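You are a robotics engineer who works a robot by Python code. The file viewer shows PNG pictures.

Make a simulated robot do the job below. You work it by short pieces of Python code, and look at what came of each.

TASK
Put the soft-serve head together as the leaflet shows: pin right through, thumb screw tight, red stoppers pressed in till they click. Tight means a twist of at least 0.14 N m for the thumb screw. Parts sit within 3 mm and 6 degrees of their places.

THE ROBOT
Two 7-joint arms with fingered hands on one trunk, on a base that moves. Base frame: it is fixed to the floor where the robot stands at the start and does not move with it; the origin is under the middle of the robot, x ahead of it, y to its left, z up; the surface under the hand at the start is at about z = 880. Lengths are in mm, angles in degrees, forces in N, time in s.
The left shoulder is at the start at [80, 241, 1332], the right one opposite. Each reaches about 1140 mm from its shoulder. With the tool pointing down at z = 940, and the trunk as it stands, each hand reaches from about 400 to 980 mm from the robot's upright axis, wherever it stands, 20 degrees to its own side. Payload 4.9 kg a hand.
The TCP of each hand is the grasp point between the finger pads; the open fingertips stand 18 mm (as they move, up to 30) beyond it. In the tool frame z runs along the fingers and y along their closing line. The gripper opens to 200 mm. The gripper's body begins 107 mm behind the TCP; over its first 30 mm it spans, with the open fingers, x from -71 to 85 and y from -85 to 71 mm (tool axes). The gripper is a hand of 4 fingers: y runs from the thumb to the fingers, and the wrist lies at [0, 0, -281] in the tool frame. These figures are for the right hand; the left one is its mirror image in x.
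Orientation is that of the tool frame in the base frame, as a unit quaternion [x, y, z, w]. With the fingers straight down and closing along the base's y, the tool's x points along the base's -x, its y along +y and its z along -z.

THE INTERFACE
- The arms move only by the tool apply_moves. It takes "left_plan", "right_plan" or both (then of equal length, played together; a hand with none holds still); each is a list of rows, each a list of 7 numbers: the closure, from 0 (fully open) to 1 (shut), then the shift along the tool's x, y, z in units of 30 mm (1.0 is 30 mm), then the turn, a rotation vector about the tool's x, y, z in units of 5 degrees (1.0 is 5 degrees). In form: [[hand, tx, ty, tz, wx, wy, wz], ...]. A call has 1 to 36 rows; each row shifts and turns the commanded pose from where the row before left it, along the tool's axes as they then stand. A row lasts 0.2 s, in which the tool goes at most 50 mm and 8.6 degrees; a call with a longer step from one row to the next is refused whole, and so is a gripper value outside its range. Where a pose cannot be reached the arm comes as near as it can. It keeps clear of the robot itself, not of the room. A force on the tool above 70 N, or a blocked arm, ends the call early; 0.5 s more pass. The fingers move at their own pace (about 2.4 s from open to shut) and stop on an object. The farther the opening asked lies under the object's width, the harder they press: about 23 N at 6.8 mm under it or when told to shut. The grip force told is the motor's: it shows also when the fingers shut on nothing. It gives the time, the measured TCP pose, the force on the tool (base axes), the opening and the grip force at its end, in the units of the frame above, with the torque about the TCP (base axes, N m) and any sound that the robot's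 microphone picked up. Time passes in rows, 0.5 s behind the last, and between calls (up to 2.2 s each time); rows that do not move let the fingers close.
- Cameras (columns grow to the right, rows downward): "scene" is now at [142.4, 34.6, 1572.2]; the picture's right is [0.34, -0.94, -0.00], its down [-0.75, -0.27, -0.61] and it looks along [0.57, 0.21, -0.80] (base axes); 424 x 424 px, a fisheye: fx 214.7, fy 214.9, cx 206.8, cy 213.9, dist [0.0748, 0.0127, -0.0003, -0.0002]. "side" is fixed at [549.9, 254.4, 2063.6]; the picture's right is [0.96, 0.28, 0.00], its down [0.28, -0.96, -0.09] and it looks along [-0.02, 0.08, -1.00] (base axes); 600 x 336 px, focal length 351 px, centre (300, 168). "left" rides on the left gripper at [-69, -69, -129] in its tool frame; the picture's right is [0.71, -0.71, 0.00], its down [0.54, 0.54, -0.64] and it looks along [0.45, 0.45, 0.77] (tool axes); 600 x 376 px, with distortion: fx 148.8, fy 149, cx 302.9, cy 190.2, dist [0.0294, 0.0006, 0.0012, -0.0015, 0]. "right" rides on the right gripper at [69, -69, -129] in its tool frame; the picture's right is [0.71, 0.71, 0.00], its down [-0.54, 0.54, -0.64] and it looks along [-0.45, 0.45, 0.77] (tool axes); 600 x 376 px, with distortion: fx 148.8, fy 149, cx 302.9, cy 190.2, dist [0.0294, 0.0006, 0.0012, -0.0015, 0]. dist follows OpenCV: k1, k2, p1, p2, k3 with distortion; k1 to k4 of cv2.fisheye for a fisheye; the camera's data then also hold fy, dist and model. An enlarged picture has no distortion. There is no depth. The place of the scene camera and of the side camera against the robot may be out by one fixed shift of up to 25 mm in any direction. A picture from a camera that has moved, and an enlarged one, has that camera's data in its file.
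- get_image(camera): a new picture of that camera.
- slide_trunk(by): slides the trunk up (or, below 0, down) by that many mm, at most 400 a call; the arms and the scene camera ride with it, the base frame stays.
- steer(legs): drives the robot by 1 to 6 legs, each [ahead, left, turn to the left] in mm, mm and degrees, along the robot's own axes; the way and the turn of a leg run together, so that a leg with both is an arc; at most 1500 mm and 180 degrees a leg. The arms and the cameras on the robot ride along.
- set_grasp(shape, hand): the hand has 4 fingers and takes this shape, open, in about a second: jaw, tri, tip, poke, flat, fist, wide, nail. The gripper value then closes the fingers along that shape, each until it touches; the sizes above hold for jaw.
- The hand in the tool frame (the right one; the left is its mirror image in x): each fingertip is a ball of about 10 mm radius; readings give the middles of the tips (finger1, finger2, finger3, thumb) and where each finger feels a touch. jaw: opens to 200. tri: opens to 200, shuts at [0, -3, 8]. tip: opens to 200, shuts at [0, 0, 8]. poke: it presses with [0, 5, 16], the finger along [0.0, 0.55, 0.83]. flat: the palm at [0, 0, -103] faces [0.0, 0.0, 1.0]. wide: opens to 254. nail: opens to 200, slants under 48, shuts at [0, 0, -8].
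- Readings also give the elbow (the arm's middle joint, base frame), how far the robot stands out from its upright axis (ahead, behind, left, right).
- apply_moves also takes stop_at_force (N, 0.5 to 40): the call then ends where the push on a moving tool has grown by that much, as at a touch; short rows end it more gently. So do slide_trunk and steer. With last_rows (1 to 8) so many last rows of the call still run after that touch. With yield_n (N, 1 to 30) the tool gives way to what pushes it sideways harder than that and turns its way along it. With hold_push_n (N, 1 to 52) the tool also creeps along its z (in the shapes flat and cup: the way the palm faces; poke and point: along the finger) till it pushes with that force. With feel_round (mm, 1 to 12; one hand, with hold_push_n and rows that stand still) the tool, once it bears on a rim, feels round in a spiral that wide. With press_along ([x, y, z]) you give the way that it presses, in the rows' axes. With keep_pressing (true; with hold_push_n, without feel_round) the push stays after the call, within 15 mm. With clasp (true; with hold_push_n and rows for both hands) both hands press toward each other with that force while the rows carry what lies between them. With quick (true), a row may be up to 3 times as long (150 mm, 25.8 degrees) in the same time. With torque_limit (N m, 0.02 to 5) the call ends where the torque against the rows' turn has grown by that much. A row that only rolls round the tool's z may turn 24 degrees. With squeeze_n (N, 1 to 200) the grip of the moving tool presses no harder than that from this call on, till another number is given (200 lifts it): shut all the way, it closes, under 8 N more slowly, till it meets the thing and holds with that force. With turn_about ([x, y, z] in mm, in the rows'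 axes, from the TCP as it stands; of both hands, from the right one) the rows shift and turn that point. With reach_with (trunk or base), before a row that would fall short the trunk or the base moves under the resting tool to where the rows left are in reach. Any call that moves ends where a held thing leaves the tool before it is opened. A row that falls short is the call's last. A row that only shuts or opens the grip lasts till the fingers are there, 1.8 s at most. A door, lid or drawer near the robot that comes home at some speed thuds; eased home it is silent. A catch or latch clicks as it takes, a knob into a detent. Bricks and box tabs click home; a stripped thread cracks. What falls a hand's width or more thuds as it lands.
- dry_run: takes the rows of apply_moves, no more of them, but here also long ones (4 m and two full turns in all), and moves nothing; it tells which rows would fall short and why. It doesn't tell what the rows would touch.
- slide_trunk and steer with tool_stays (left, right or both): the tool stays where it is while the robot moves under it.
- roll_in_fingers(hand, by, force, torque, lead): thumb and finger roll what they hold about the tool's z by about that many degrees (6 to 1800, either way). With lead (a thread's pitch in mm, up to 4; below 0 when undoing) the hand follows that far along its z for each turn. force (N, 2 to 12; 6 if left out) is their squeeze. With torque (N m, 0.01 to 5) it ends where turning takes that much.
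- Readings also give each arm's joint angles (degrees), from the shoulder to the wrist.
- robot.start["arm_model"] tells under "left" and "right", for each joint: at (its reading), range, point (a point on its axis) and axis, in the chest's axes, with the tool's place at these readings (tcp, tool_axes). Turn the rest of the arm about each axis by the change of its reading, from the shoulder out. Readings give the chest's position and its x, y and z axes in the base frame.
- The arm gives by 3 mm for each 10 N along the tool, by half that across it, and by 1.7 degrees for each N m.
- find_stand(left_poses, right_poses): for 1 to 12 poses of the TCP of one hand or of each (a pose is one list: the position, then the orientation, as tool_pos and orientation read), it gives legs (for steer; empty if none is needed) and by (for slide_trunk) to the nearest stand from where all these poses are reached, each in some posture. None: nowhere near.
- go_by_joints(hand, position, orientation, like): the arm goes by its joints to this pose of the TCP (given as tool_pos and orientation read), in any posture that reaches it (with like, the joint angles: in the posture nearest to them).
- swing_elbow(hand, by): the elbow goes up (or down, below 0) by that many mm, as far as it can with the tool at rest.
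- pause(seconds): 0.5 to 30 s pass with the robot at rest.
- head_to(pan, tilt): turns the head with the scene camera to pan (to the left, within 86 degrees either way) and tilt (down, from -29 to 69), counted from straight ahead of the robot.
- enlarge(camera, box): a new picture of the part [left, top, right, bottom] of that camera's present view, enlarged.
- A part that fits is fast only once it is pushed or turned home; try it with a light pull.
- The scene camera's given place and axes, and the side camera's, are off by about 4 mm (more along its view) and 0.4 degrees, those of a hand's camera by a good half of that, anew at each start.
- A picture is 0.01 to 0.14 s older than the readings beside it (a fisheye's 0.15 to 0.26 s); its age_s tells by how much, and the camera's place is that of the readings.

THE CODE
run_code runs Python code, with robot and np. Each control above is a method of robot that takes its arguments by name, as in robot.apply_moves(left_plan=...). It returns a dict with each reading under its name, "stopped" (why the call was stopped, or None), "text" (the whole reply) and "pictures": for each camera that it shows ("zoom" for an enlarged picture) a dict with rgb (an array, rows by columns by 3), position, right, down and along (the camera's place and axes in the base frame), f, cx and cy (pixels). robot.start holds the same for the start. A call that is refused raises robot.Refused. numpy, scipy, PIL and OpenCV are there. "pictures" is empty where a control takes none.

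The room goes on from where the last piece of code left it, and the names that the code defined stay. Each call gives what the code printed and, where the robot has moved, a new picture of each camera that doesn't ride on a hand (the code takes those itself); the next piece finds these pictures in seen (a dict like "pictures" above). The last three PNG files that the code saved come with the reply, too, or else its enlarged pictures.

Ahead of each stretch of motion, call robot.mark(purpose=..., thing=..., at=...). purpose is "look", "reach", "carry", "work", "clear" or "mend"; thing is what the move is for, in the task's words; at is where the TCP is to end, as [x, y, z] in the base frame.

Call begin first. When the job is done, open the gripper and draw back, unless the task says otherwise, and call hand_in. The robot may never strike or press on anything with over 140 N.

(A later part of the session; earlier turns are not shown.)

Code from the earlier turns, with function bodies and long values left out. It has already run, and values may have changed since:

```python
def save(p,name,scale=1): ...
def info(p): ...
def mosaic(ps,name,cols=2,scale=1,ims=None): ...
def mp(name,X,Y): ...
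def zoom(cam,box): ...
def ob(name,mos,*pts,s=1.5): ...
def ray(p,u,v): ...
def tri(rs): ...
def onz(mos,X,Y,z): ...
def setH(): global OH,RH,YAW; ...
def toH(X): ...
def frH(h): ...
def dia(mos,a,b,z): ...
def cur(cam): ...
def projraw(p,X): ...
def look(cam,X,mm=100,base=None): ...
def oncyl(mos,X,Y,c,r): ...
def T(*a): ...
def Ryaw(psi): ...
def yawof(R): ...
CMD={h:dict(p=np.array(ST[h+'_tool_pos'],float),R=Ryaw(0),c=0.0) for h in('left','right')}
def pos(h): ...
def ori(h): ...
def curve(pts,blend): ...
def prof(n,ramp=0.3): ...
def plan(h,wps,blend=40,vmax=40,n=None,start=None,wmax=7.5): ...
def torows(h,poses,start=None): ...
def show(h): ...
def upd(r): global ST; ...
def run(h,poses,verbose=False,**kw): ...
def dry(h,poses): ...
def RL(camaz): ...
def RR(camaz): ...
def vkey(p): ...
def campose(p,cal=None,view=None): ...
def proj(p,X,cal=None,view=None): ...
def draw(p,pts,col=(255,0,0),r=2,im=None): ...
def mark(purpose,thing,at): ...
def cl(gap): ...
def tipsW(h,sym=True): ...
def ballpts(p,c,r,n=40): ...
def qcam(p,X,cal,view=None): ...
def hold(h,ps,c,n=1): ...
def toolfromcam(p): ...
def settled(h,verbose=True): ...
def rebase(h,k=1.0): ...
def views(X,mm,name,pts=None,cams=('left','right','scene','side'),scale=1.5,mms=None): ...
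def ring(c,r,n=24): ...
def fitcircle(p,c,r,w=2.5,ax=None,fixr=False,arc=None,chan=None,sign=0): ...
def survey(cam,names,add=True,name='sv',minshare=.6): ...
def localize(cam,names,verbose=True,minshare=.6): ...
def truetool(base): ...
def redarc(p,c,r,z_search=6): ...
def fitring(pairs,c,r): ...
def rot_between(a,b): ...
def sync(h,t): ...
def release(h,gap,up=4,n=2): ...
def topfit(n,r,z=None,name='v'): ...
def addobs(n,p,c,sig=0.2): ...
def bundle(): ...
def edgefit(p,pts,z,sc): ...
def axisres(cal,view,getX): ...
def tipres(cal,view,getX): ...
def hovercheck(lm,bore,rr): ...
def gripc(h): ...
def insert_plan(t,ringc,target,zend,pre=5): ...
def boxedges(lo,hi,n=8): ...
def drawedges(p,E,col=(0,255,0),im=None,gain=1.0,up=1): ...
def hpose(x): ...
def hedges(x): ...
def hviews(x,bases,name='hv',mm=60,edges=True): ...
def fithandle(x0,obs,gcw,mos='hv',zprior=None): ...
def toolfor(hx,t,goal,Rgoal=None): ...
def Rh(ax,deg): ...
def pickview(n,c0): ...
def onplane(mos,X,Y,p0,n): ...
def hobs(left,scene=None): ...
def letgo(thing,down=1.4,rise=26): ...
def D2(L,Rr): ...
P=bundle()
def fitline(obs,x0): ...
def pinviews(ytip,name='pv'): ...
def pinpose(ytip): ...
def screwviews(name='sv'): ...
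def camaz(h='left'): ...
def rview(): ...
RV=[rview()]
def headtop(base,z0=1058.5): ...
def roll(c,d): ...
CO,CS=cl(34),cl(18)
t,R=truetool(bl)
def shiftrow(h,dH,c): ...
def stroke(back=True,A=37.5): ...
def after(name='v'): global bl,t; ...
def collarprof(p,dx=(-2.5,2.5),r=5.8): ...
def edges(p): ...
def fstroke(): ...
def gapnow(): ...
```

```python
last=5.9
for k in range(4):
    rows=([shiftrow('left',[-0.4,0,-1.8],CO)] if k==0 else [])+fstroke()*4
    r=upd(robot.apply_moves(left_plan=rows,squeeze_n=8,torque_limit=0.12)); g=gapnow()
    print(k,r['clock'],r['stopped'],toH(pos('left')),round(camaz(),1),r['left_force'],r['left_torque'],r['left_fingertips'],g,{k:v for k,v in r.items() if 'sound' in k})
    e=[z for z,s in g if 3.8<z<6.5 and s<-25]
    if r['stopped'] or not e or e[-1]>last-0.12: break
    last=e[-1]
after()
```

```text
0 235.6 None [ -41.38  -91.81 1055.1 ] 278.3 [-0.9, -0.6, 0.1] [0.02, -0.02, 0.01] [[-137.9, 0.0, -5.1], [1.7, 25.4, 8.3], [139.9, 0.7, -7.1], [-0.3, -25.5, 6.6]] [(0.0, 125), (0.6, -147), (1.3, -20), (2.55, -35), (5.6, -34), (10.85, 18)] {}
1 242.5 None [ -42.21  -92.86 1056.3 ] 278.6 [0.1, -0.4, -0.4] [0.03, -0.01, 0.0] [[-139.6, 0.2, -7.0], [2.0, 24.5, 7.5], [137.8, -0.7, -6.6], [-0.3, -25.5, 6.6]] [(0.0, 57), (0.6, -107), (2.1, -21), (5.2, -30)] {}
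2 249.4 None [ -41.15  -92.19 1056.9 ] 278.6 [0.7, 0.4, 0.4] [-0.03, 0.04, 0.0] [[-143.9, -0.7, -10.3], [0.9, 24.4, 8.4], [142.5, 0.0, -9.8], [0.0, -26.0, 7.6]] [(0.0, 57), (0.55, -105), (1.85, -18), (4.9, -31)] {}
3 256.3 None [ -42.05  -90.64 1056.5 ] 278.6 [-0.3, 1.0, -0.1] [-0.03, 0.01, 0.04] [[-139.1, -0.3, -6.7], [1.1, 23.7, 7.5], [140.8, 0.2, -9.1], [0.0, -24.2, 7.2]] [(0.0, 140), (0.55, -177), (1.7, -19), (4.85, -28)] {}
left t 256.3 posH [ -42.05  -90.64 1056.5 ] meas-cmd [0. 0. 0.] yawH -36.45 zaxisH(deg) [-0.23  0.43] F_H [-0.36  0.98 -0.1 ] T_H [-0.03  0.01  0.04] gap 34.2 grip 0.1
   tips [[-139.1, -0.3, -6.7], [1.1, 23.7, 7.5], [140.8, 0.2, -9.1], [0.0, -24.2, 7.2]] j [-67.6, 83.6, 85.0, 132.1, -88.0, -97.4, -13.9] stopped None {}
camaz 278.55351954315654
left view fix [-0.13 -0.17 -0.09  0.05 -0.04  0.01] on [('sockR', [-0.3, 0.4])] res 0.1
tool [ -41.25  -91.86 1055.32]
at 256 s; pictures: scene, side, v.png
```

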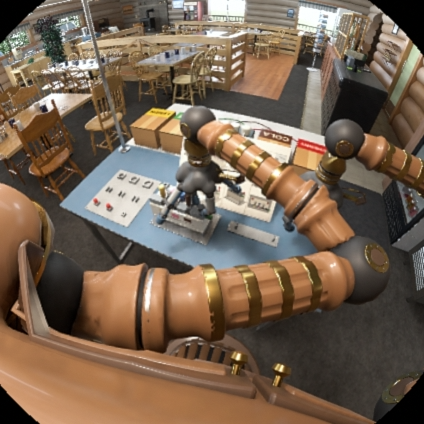

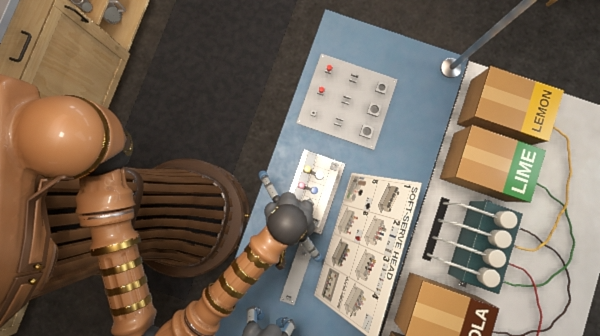

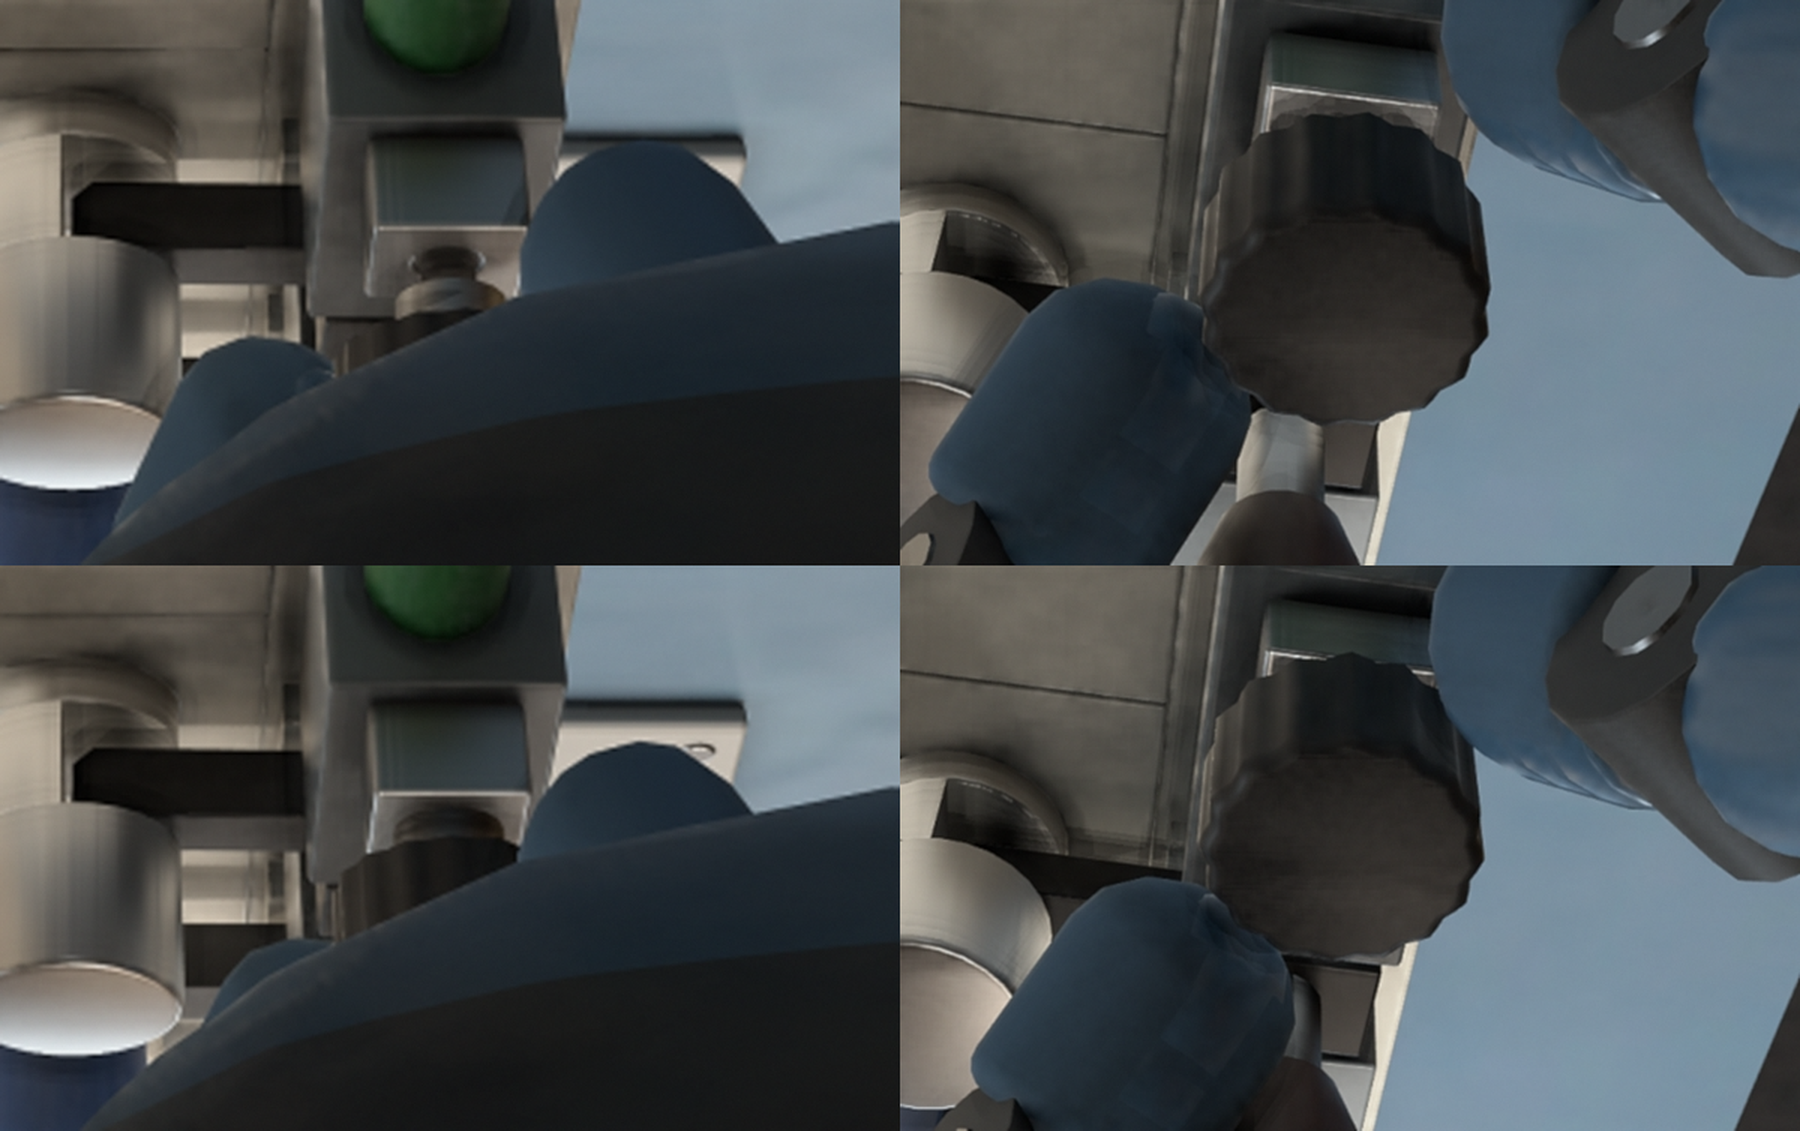

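```python
mark('work','thumb screw',pos('left'))
rows=[shiftrow('left',[0.2,-0.8,0],CO),roll(CS,0)]+[roll(CS,3)]*12
r=upd(robot.apply_moves(left_plan=rows,squeeze_n=15,torque_limit=0.17)); print(r['text']); after(); print(gapnow())
```

```text
clock: 260.4
left_tool_pos: [525.5, 193.9, 1055.1]
left_orientation: [0.533, 0.846, 0.002, -0.003]
left_force: [0.4, 1.9, -0.1]
left_torque: [0.01, 0.02, 0.15]
left_finger_gap: 22.4
left_grip_force: 15.0
left_shape: tip
left_fingertips: [[-123.5, 0.2, 3.8], [2.0, 19.1, 7.1], [115.9, 0.0, 7.0], [-0.9, -18.4, 7.5]]
left_touch: [-, [2.1, 12.1, 7.4], -, [1.2, -12.0, 7.1]]
left_joint angles: [-67.7, 83.5, 84.6, 132.1, -88.1, -97.8, -38.3]
left_elbow: [287.1, -155.8, 1284.4]
right_tool_pos: [547.6, -115.8, 1085.8]
right_orientation: [-0.356, 0.935, -0.001, -0.001]
right_force: [-0.4, 0.1, -0.8]
right_torque: [-0.04, 0.0, 0.01]
right_finger_gap: 61.2
right_grip_force: 0.1
right_shape: jaw
right_fingertips: [[40.7, 0.4, 8.9], [0.4, 39.4, 7.9], [-38.7, 0.0, 7.9], [0.2, -39.9, 8.3]]
right_joint angles: [43.3, 91.6, -84.8, 126.2, 93.4, -93.5, -48.6]
right_elbow: [435.4, -516.6, 1347.3]
left joints allow a turn about the tool's z of: [130.0, -200.0]
trunk travel left (down, up): [-348.0, 492.0]
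robot x, y, heading: [-2.5, 0.1, 0.2]
stands out: [622.0, 299.0, 341.0, 594.0]
chest position: [23.4, -1.3, 1331.3]
chest axes: [[0.9999, 0.0002, -0.0171], [-0.0002, 1.0, 0.0016], [0.0171, -0.0016, 0.9999]]
head pan, tilt: [20.0, 51.8]
stopped in row 11 (left hand): the torque grew by the amount asked; the commanded pose is now the measured one
left t 260.4 posH [ -41.16  -92.09 1055.1 ] meas-cmd [0. 0. 0.] yawH -60.99 zaxisH(deg) [-0.19  0.37] F_H [ 0.29  1.92 -0.1 ] T_H [0.01 0.02 0.15] gap 22.4 grip 15.0
   tips [[-123.5, 0.2, 3.8], [2.0, 19.1, 7.1], [115.9, 0.0, 7.0], [-0.9, -18.4, 7.5]] j [-67.7, 83.5, 84.6, 132.1, -88.1, -97.8, -38.3] stopped stopped in row 11 (left hand): the torque grew by the amount asked; the commanded pose is now the measured one {'left_touch': [None, [2.1, 12.1, 7.4], None, [1.2, -12.0, 7.1]]}
camaz 254.00706751274345
left view fix [-0.01 -0.47 -0.04  0.14 -0.01  0.04] on [('sockR', [0.6, 1.2])] res 0.2
tool [ -41.16  -93.04 1055.77]
[(np.float64(1034.2), 42), (np.float64(1035.25), -88), (np.float64(1039.4), -31)]
at 260 s; pictures: scene, side, v.png
```

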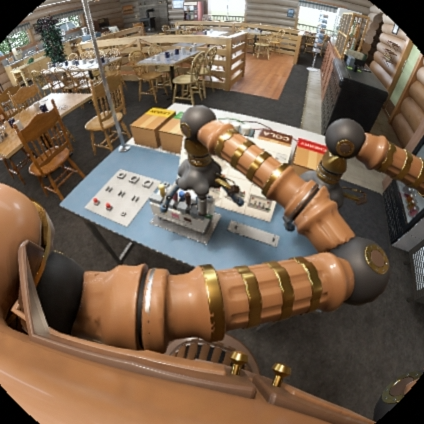

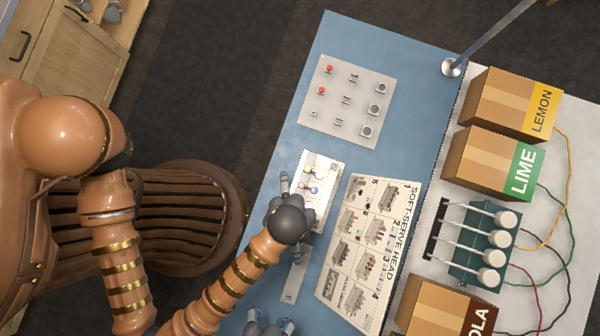

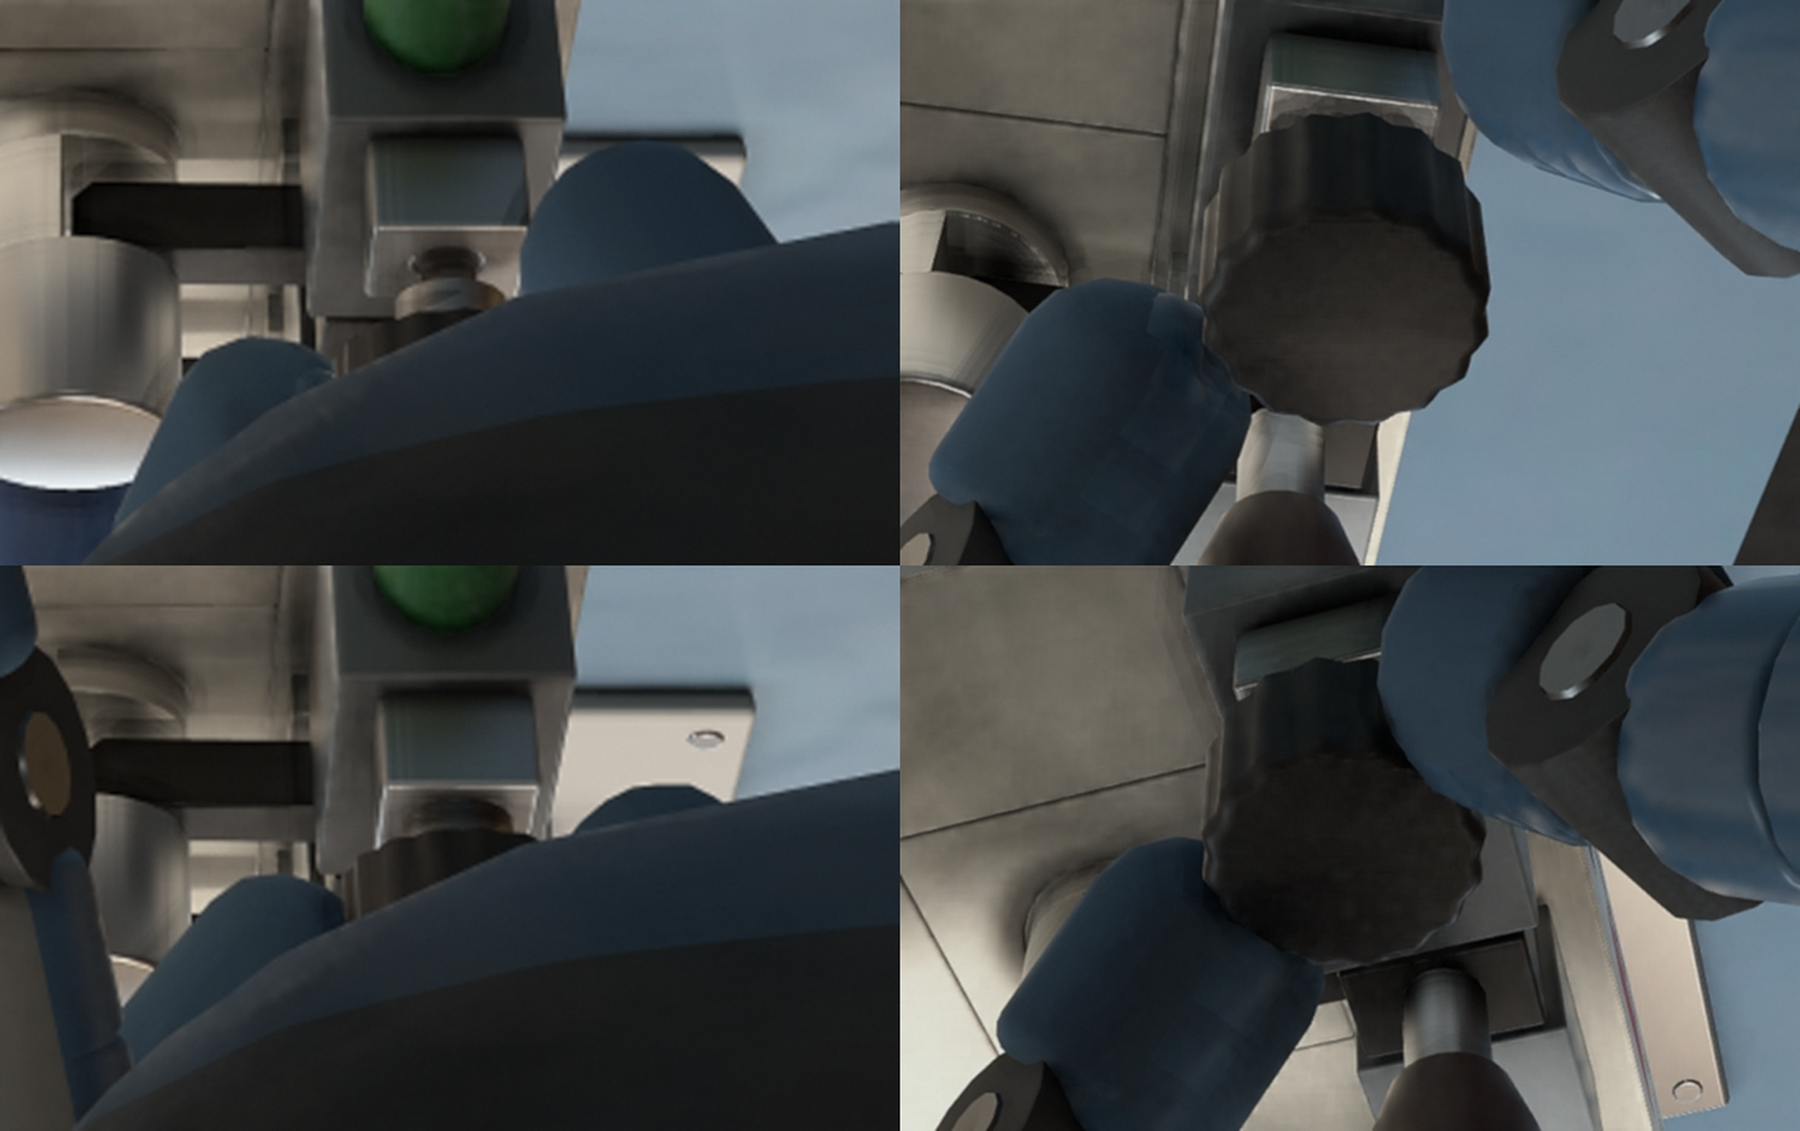

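```python
rows=[roll(CS,0)]+[roll(CS,1.5)]*8
r=upd(robot.apply_moves(left_plan=rows,squeeze_n=21,torque_limit=0.08)); print(r['text']); after()
for i in range(6):
    q=robot.get_image(camera='side'); print(q.get('left_torque'),q.get('clock'))
```

```text
clock: 263.9
left_tool_pos: [525.5, 193.8, 1055.7]
left_orientation: [0.615, 0.789, 0.002, -0.003]
left_force: [-0.2, 5.4, 0.0]
left_torque: [0.04, 0.01, 0.22]
left_finger_gap: 23.6
left_grip_force: 18.2
left_shape: tip
left_fingertips: [[-123.5, 0.2, 3.8], [0.8, 19.2, 6.5], [115.9, 0.0, 7.0], [-0.9, -18.4, 7.5]]
left_touch: [-, [-0.2, 11.5, 7.5], -, [-1.4, -11.7, 7.3]]
left_joint angles: [-67.7, 83.0, 84.3, 132.1, -88.0, -98.2, -49.7]
left_elbow: [287.4, -156.4, 1281.6]
right_tool_pos: [547.5, -115.7, 1086.0]
right_orientation: [-0.356, 0.935, -0.001, -0.001]
right_force: [0.3, 0.0, 0.8]
right_torque: [-0.04, 0.0, -0.02]
right_finger_gap: 61.2
right_grip_force: 0.1
right_shape: jaw
right_fingertips: [[40.7, 0.4, 8.9], [0.4, 39.4, 7.9], [-38.7, 0.0, 7.9], [0.2, -39.9, 8.3]]
right_joint angles: [43.3, 91.6, -84.8, 126.2, 93.4, -93.5, -48.6]
right_elbow: [433.0, -516.4, 1347.2]
left joints allow a turn about the tool's z of: [120.0, -220.0]
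trunk travel left (down, up): [-348.0, 492.0]
robot x, y, heading: [-2.5, 0.1, 0.2]
stands out: [622.0, 299.0, 341.0, 594.0]
chest position: [23.5, -0.9, 1331.2]
chest axes: [[0.9999, 0.0001, -0.0172], [-0.0001, 1.0, 0.0012], [0.0172, -0.0012, 0.9999]]
head pan, tilt: [20.0, 51.8]
left t 263.9 posH [ -41.15  -92.19 1055.7 ] meas-cmd [0. 0. 0.] yawH -72.44 zaxisH(deg) [-0.15  0.38] F_H [-0.52  5.38  0.  ] T_H [0.04 0.01 0.22] gap 23.6 grip 18.2
   tips [[-123.5, 0.2, 3.8], [0.8, 19.2, 6.5], [115.9, 0.0, 7.0], [-0.9, -18.4, 7.5]] j [-67.7, 83.0, 84.3, 132.1, -88.0, -98.2, -49.7] stopped None {'left_touch': [None, [-0.2, 11.5, 7.5], None, [-1.4, -11.7, 7.3]]}
camaz 242.56018743453015
left view fix [ 0.03 -0.02  0.01  0.    0.01  0.  ] on [('sockR', [0.1, -0.0])] res 0.0
tool [ -41.65  -92.27 1055.67]
None None
None None
None None
None None
None None
None None
at 264 s; pictures: scene, side, v.png
```

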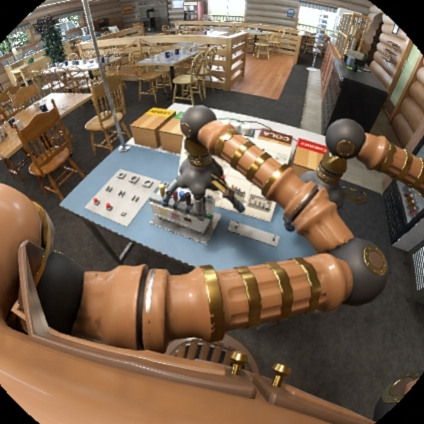

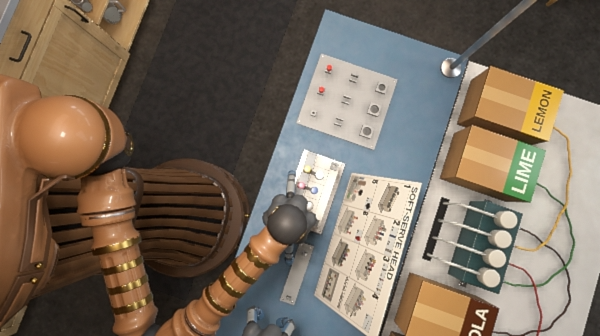

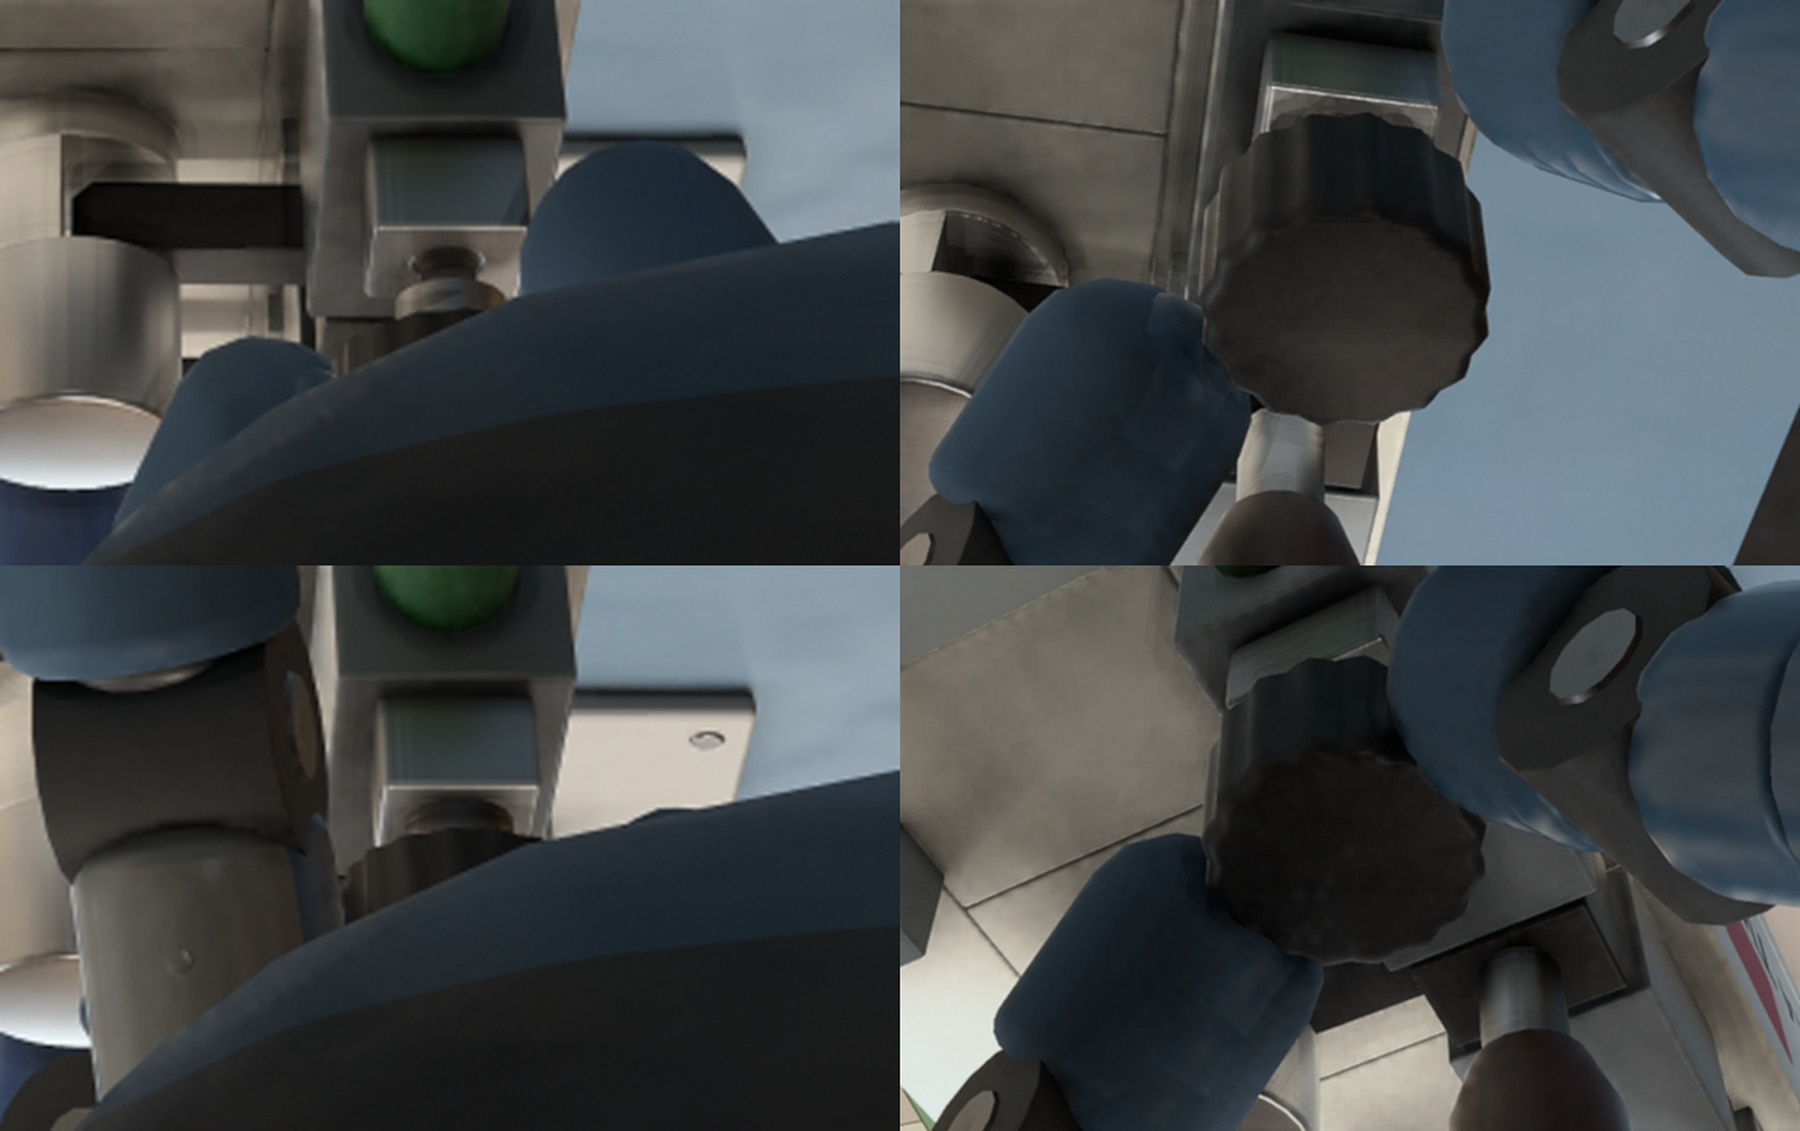

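```python
bs=localize('scene',['sockR','sockL'],False)
a=look('scene',frH([-40,370,905]),190,bs); b=look('side',frH([-40,370,905]),190); c=look('scene',P['red2']-[0,0,10],60,bs)
mosaic([a,b,c],'v',2,1.5)
```

```text
at 264 s; pictures: v.png
```

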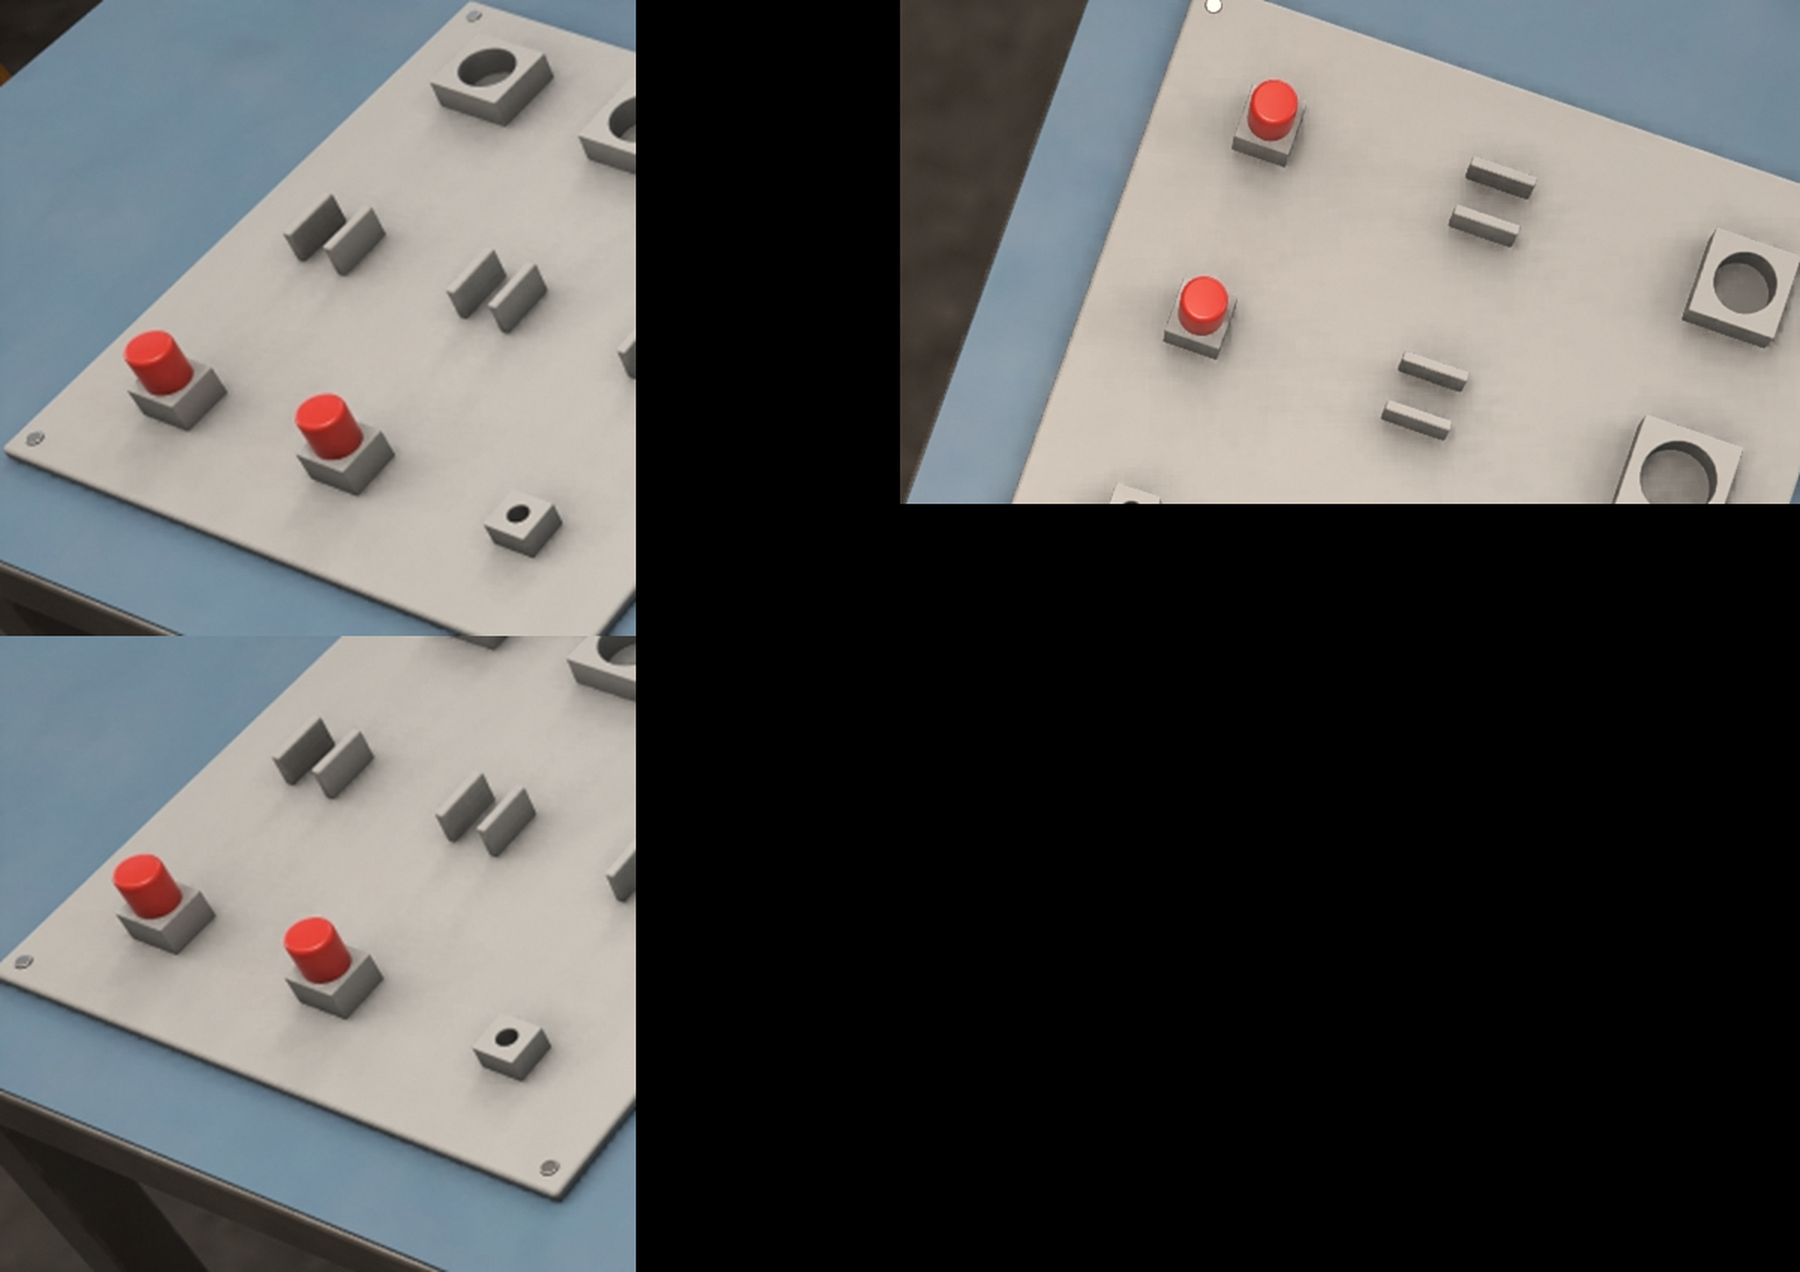

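```python
CMD['left']=dict(p=np.array(t),R=ori('left'),c=CS)
R315=RL(315)
h0=toH(CMD['left']['p'])
hov2=frH([-84.8,330.3,950])
ps=[dict(CMD['left'],c=cl(36))]
ps+=plan('left',[(frH([h0[0],h0[1],1128]),None,cl(38)),(frH([-50,-40,1150]),RL(250),None),(frH([-80,200,1140]),RL(300),None),(frH([-84.8,330.3,1040]),R315,None),(hov2,R315,cl(38))],blend=35,vmax=42,start=ps[-1])
print(len(ps))
for q in ps: print(toH(q['p']),round((yawof(q['R'])-YAW-45)%360,1),round(q['c'],2))
dry('left',ps)
for nm,X in (('red2',[-84.8,330.3,920]),('red1',[-84.8,410.1,920]),('sockR',[33.2,-87.8,1036]),('sockL',[33.2,88.2,1036])):
    print(nm); dry('left',[ps[5],ps[-8],ps[-1],dict(p=frH([X[0],X[1],1140]),R=R315,c=.8),dict(p=frH(X),R=R315,c=.8)])
```

```text
24
[ -41.65  -92.27 1055.67] 242.6 0.82
[ -41.65  -92.27 1059.29] 242.6 0.82
[ -41.65  -92.27 1068.95] 242.6 0.82
[ -41.65  -92.27 1085.45] 242.6 0.82
[ -41.9   -90.75 1108.45] 242.6 0.81
[ -44.14  -76.71 1132.7 ] 244.4 0.81
[ -48.72  -47.13 1145.1 ] 248.7 0.81
[ -53.35  -13.06 1148.72] 255.3 0.81
[ -57.68   21.46 1147.44] 262.5 0.81
[ -62.     55.98 1146.  ] 269.8 0.81
[ -66.31   90.5  1144.56] 277.1 0.81
[ -70.63  125.02 1143.12] 284.4 0.81
[ -74.94  159.55 1141.69] 291.7 0.81
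[ -78.76  193.65 1136.58] 299.0 0.81
[ -80.89  224.57 1121.05] 302.8 0.81
[ -81.92  252.22 1099.92] 306.0 0.81
[ -82.94  279.83 1078.73] 309.3 0.81
[ -83.95  307.16 1057.47] 312.5 0.81
[ -84.63  325.77 1031.03] 315.0 0.81
[ -84.8   330.3  1002.88] 315.0 0.81
[-84.8  330.3  979.78] 315.0 0.81
[-84.8  330.3  963.28] 315.0 0.81
[-84.8  330.3  953.62] 315.0 0.81
[-84.8 330.3 950. ] 315.0 0.81
every row is in reach
left fingertips at the last pose, as now bent (base frame): [[636.0, 608.0, 945.0], [513.0, 636.0, 942.0], [397.0, 625.0, 941.0], [511.0, 598.0, 942.0]]
red2
every row is in reach
left fingertips at the last pose, as now bent (base frame): [[636.0, 608.0, 915.0], [513.0, 636.0, 911.0], [397.0, 625.0, 911.0], [511.0, 598.0, 912.0]]
red1
every row is in reach
left fingertips at the last pose, as now bent (base frame): [[642.0, 688.0, 915.0], [518.0, 716.0, 911.0], [402.0, 705.0, 911.0], [517.0, 678.0, 911.0]]
sockR
every row is in reach
left fingertips at the last pose, as now bent (base frame): [[724.0, 183.0, 1032.0], [601.0, 211.0, 1029.0], [485.0, 200.0, 1029.0], [599.0, 173.0, 1029.0]]
sockL
every row is in reach
left fingertips at the last pose, as now bent (base frame): [[736.0, 359.0, 1032.0], [613.0, 387.0, 1028.0], [497.0, 376.0, 1028.0], [611.0, 349.0, 1029.0]]
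at 264 s; pictures: scene, side
```

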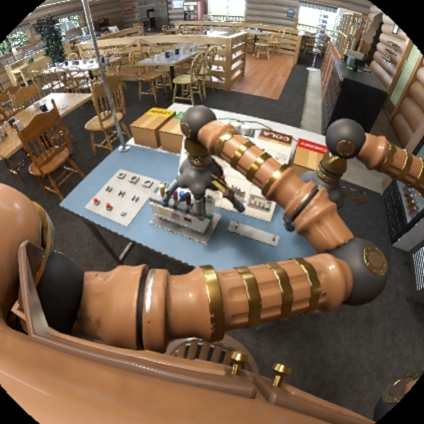

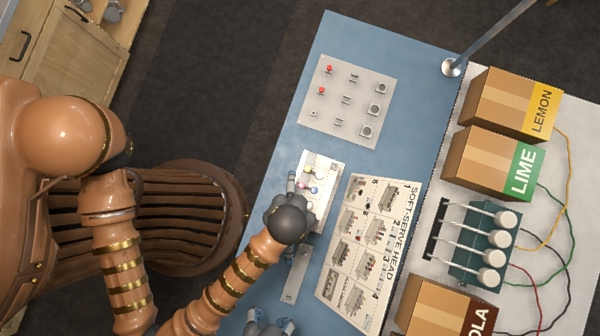

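```python
p0=CMD['left']['p']; mark('clear','thumb screw',p0+[0,0,24])
ps=[dict(CMD['left'],c=cl(35))]; ps+=plan('left',[(p0+[0,0,24],RL(243),cl(36))],n=3,start=ps[-1])
r=run('left',ps,squeeze_n=200)
mark('reach','red stopper',hov2)
ps=plan('left',[(frH([h0[0],h0[1],1130]),None,cl(38)),(frH([-50,-40,1150]),RL(250),None),(frH([-80,200,1140]),RL(300),None),(frH([-84.8,330.3,1040]),R315,None),(hov2,R315,cl(38))],blend=35,vmax=42)
for q in ps[:7]: print(toH(q['p']))
r=run('left',ps)
c,tt=topfit('red2',8.5)
```

```text
left t 266.4 posH [ -42.2   -94.76 1080.1 ] meas-cmd [-0.55 -2.49  0.43] yawH -72.92 zaxisH(deg) [-0.09  0.07] F_H [-0.17 -0.51 -0.3 ] T_H [-0.    0.01  0.01] gap 36.0 grip 0.0
   tips [[-145.1, 0.1, -11.6], [0.0, 27.8, 7.2], [145.6, 0.3, -13.6], [0.1, -28.4, 7.8]] j [-67.6, 86.2, 82.5, 132.1, -91.4, -97.8, -50.6] stopped None {}
[ -41.65  -92.27 1083.43]
[ -41.65  -92.27 1093.6 ]
[ -41.91  -90.65 1110.88]
[ -43.71  -79.38 1131.83]
[ -47.87  -52.91 1144.19]
[ -52.45  -20.03 1148.63]
[ -56.84   14.7  1147.72]
left t 271.8 posH [-78.76 329.51 949.  ] meas-cmd [ 6.04 -0.79 -1.  ] yawH -0.58 zaxisH(deg) [-0.    0.11] F_H [-0.63  0.46  1.3 ] T_H [0.01 0.01 0.04] gap 37.2 grip 0.0
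   tips [[-145.8, -0.5, -13.0], [0.0, 27.8, 7.2], [145.6, 0.3, -13.6], [0.1, -28.4, 7.8]] j [-10.2, 81.7, 95.7, 109.6, -79.2, -87.5, -14.1] stopped None {}
red2 seen off [0.12 2.42 0.  ] r 8.98 share 0.67 part-tool [ -6.02   2.87 -30.4 ]
at 272 s; pictures: scene, side, v.png
```

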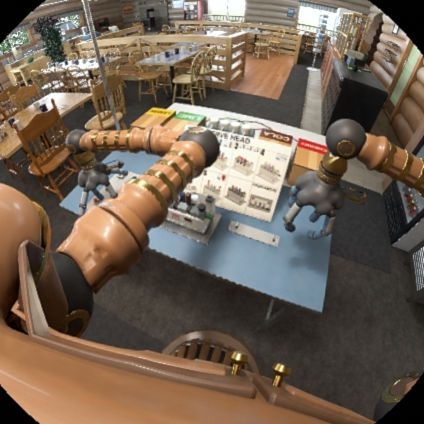

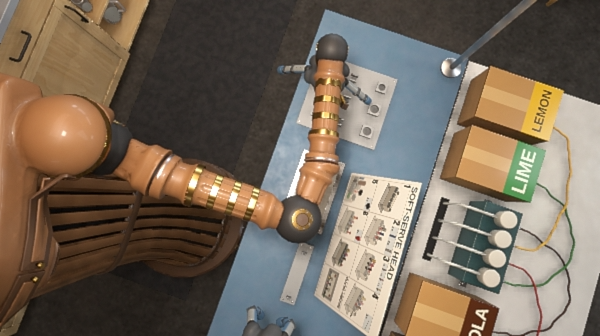

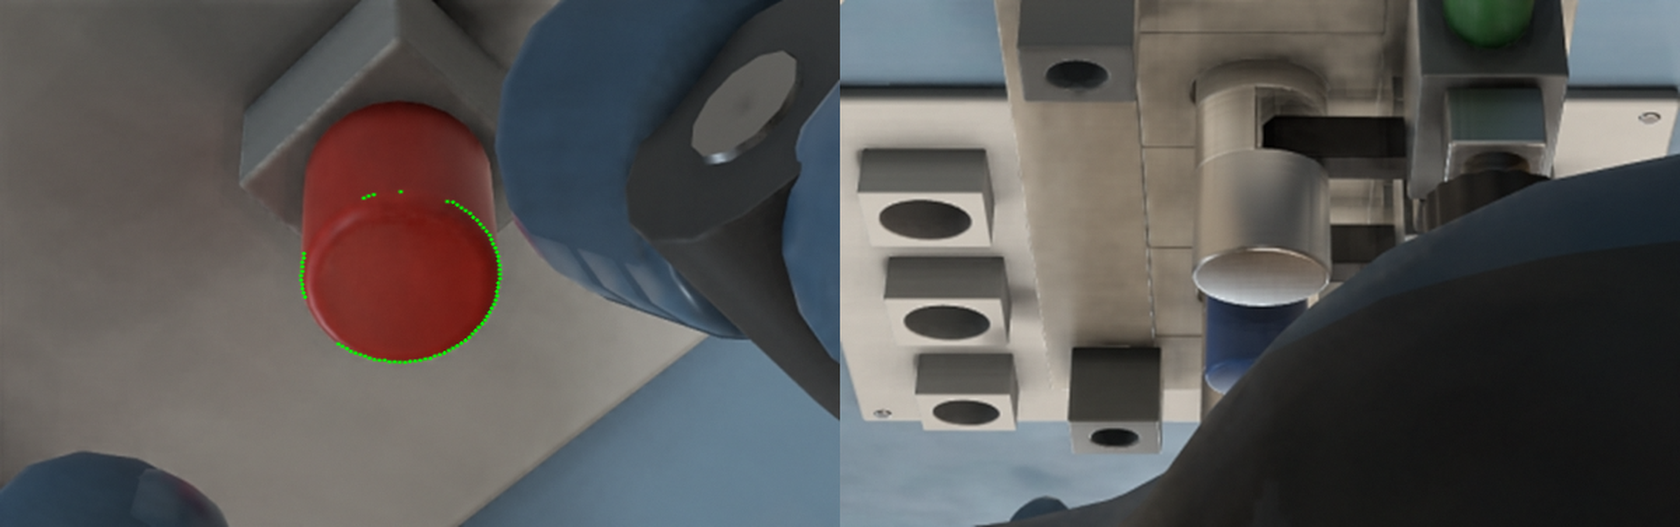

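```python
CMD['left']['p']=np.array(tt); CMD['left']['R']=RL(315-0.65)
g=c.copy(); g[2]=920.0
g=g+RH@np.array([0.2,-0.4,0])
mark('reach','red stopper',g)
ps=plan('left',[(g+[0,0,20],R315,cl(36)),(g,R315,cl(34))],blend=8,n=5)
r=run('left',ps)
c2,tt=topfit('red2',8.5); print(toH(tt),gripc('left'))
```

```text
left t 273.3 posH [-84.39 333.28 919.1 ] meas-cmd [ 0.1  1.  -0.9] yawH -0.12 zaxisH(deg) [ 0.24 -0.34] F_H [ 0.19  0.21 -0.1 ] T_H [-0.03 -0.01  0.  ] gap 34.1 grip 0.0
   tips [[-144.4, 0.0, -12.9], [-0.1, 25.1, 8.0], [144.3, 0.1, -11.7], [0.1, -27.5, 7.5]] j [-9.3, 80.0, 98.1, 108.7, -76.7, -86.2, -14.2] stopped None {}
red2 seen off [-0.66  1.59  0.  ] r 8.93 share 0.82 part-tool [ 0.54 -0.7  -0.75]
[-86.01 332.55 919.89] [-0.05 -1.2  -2.28]
at 273 s; pictures: scene, side, v.png
```

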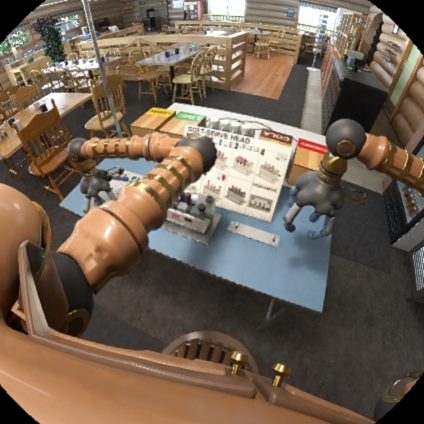

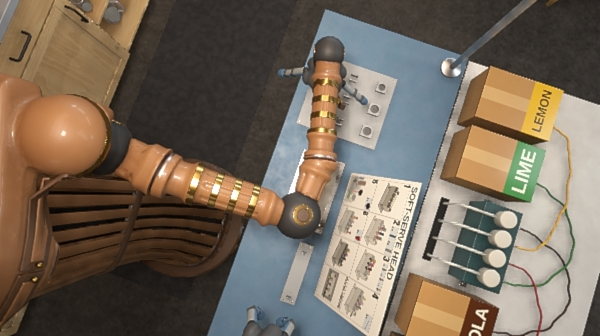

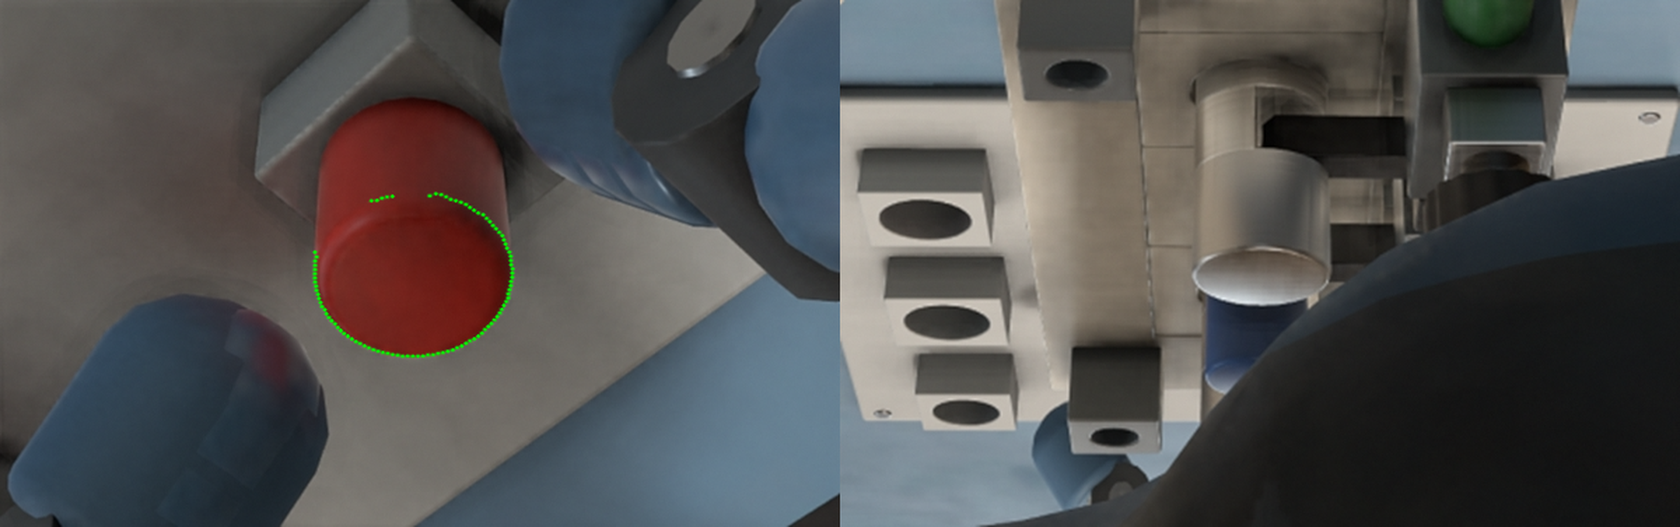

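```python
ps=[dict(CMD['left'],p=CMD['left']['p']+RH@np.array([0.4,-0.3,-0.3]),c=cl(24)),]; ps=hold('left',ps,cl(10),1)
r=run('left',ps,squeeze_n=18)
c2,tt=topfit('red2',8.5); print(toH(tt))
```

```text
left t 275.0 posH [-84.16 332.79 918.4 ] meas-cmd [-0.07  0.81 -1.3 ] yawH -0.12 zaxisH(deg) [ 0.24 -0.34] F_H [ 0.42 -0.28 -1.1 ] T_H [-0.01 -0.    0.  ] gap 26.4 grip 17.7
   tips [[-125.6, -0.1, 2.1], [-0.2, 14.6, 4.2], [127.9, 0.0, 1.3], [-0.3, -16.9, 4.7]] j [-9.4, 79.9, 98.2, 108.6, -76.7, -86.1, -14.1] stopped None {'left_touch': [None, [-0.7, 7.0, 4.2], None, [0.9, -10.0, 5.3]]}
red2 seen off [-1.12  1.77  0.  ] r 8.31 share 0.51 part-tool [-1.33  0.46  0.31]
[-84.6  331.57 918.83]
at 275 s; pictures: scene, side, v.png
```

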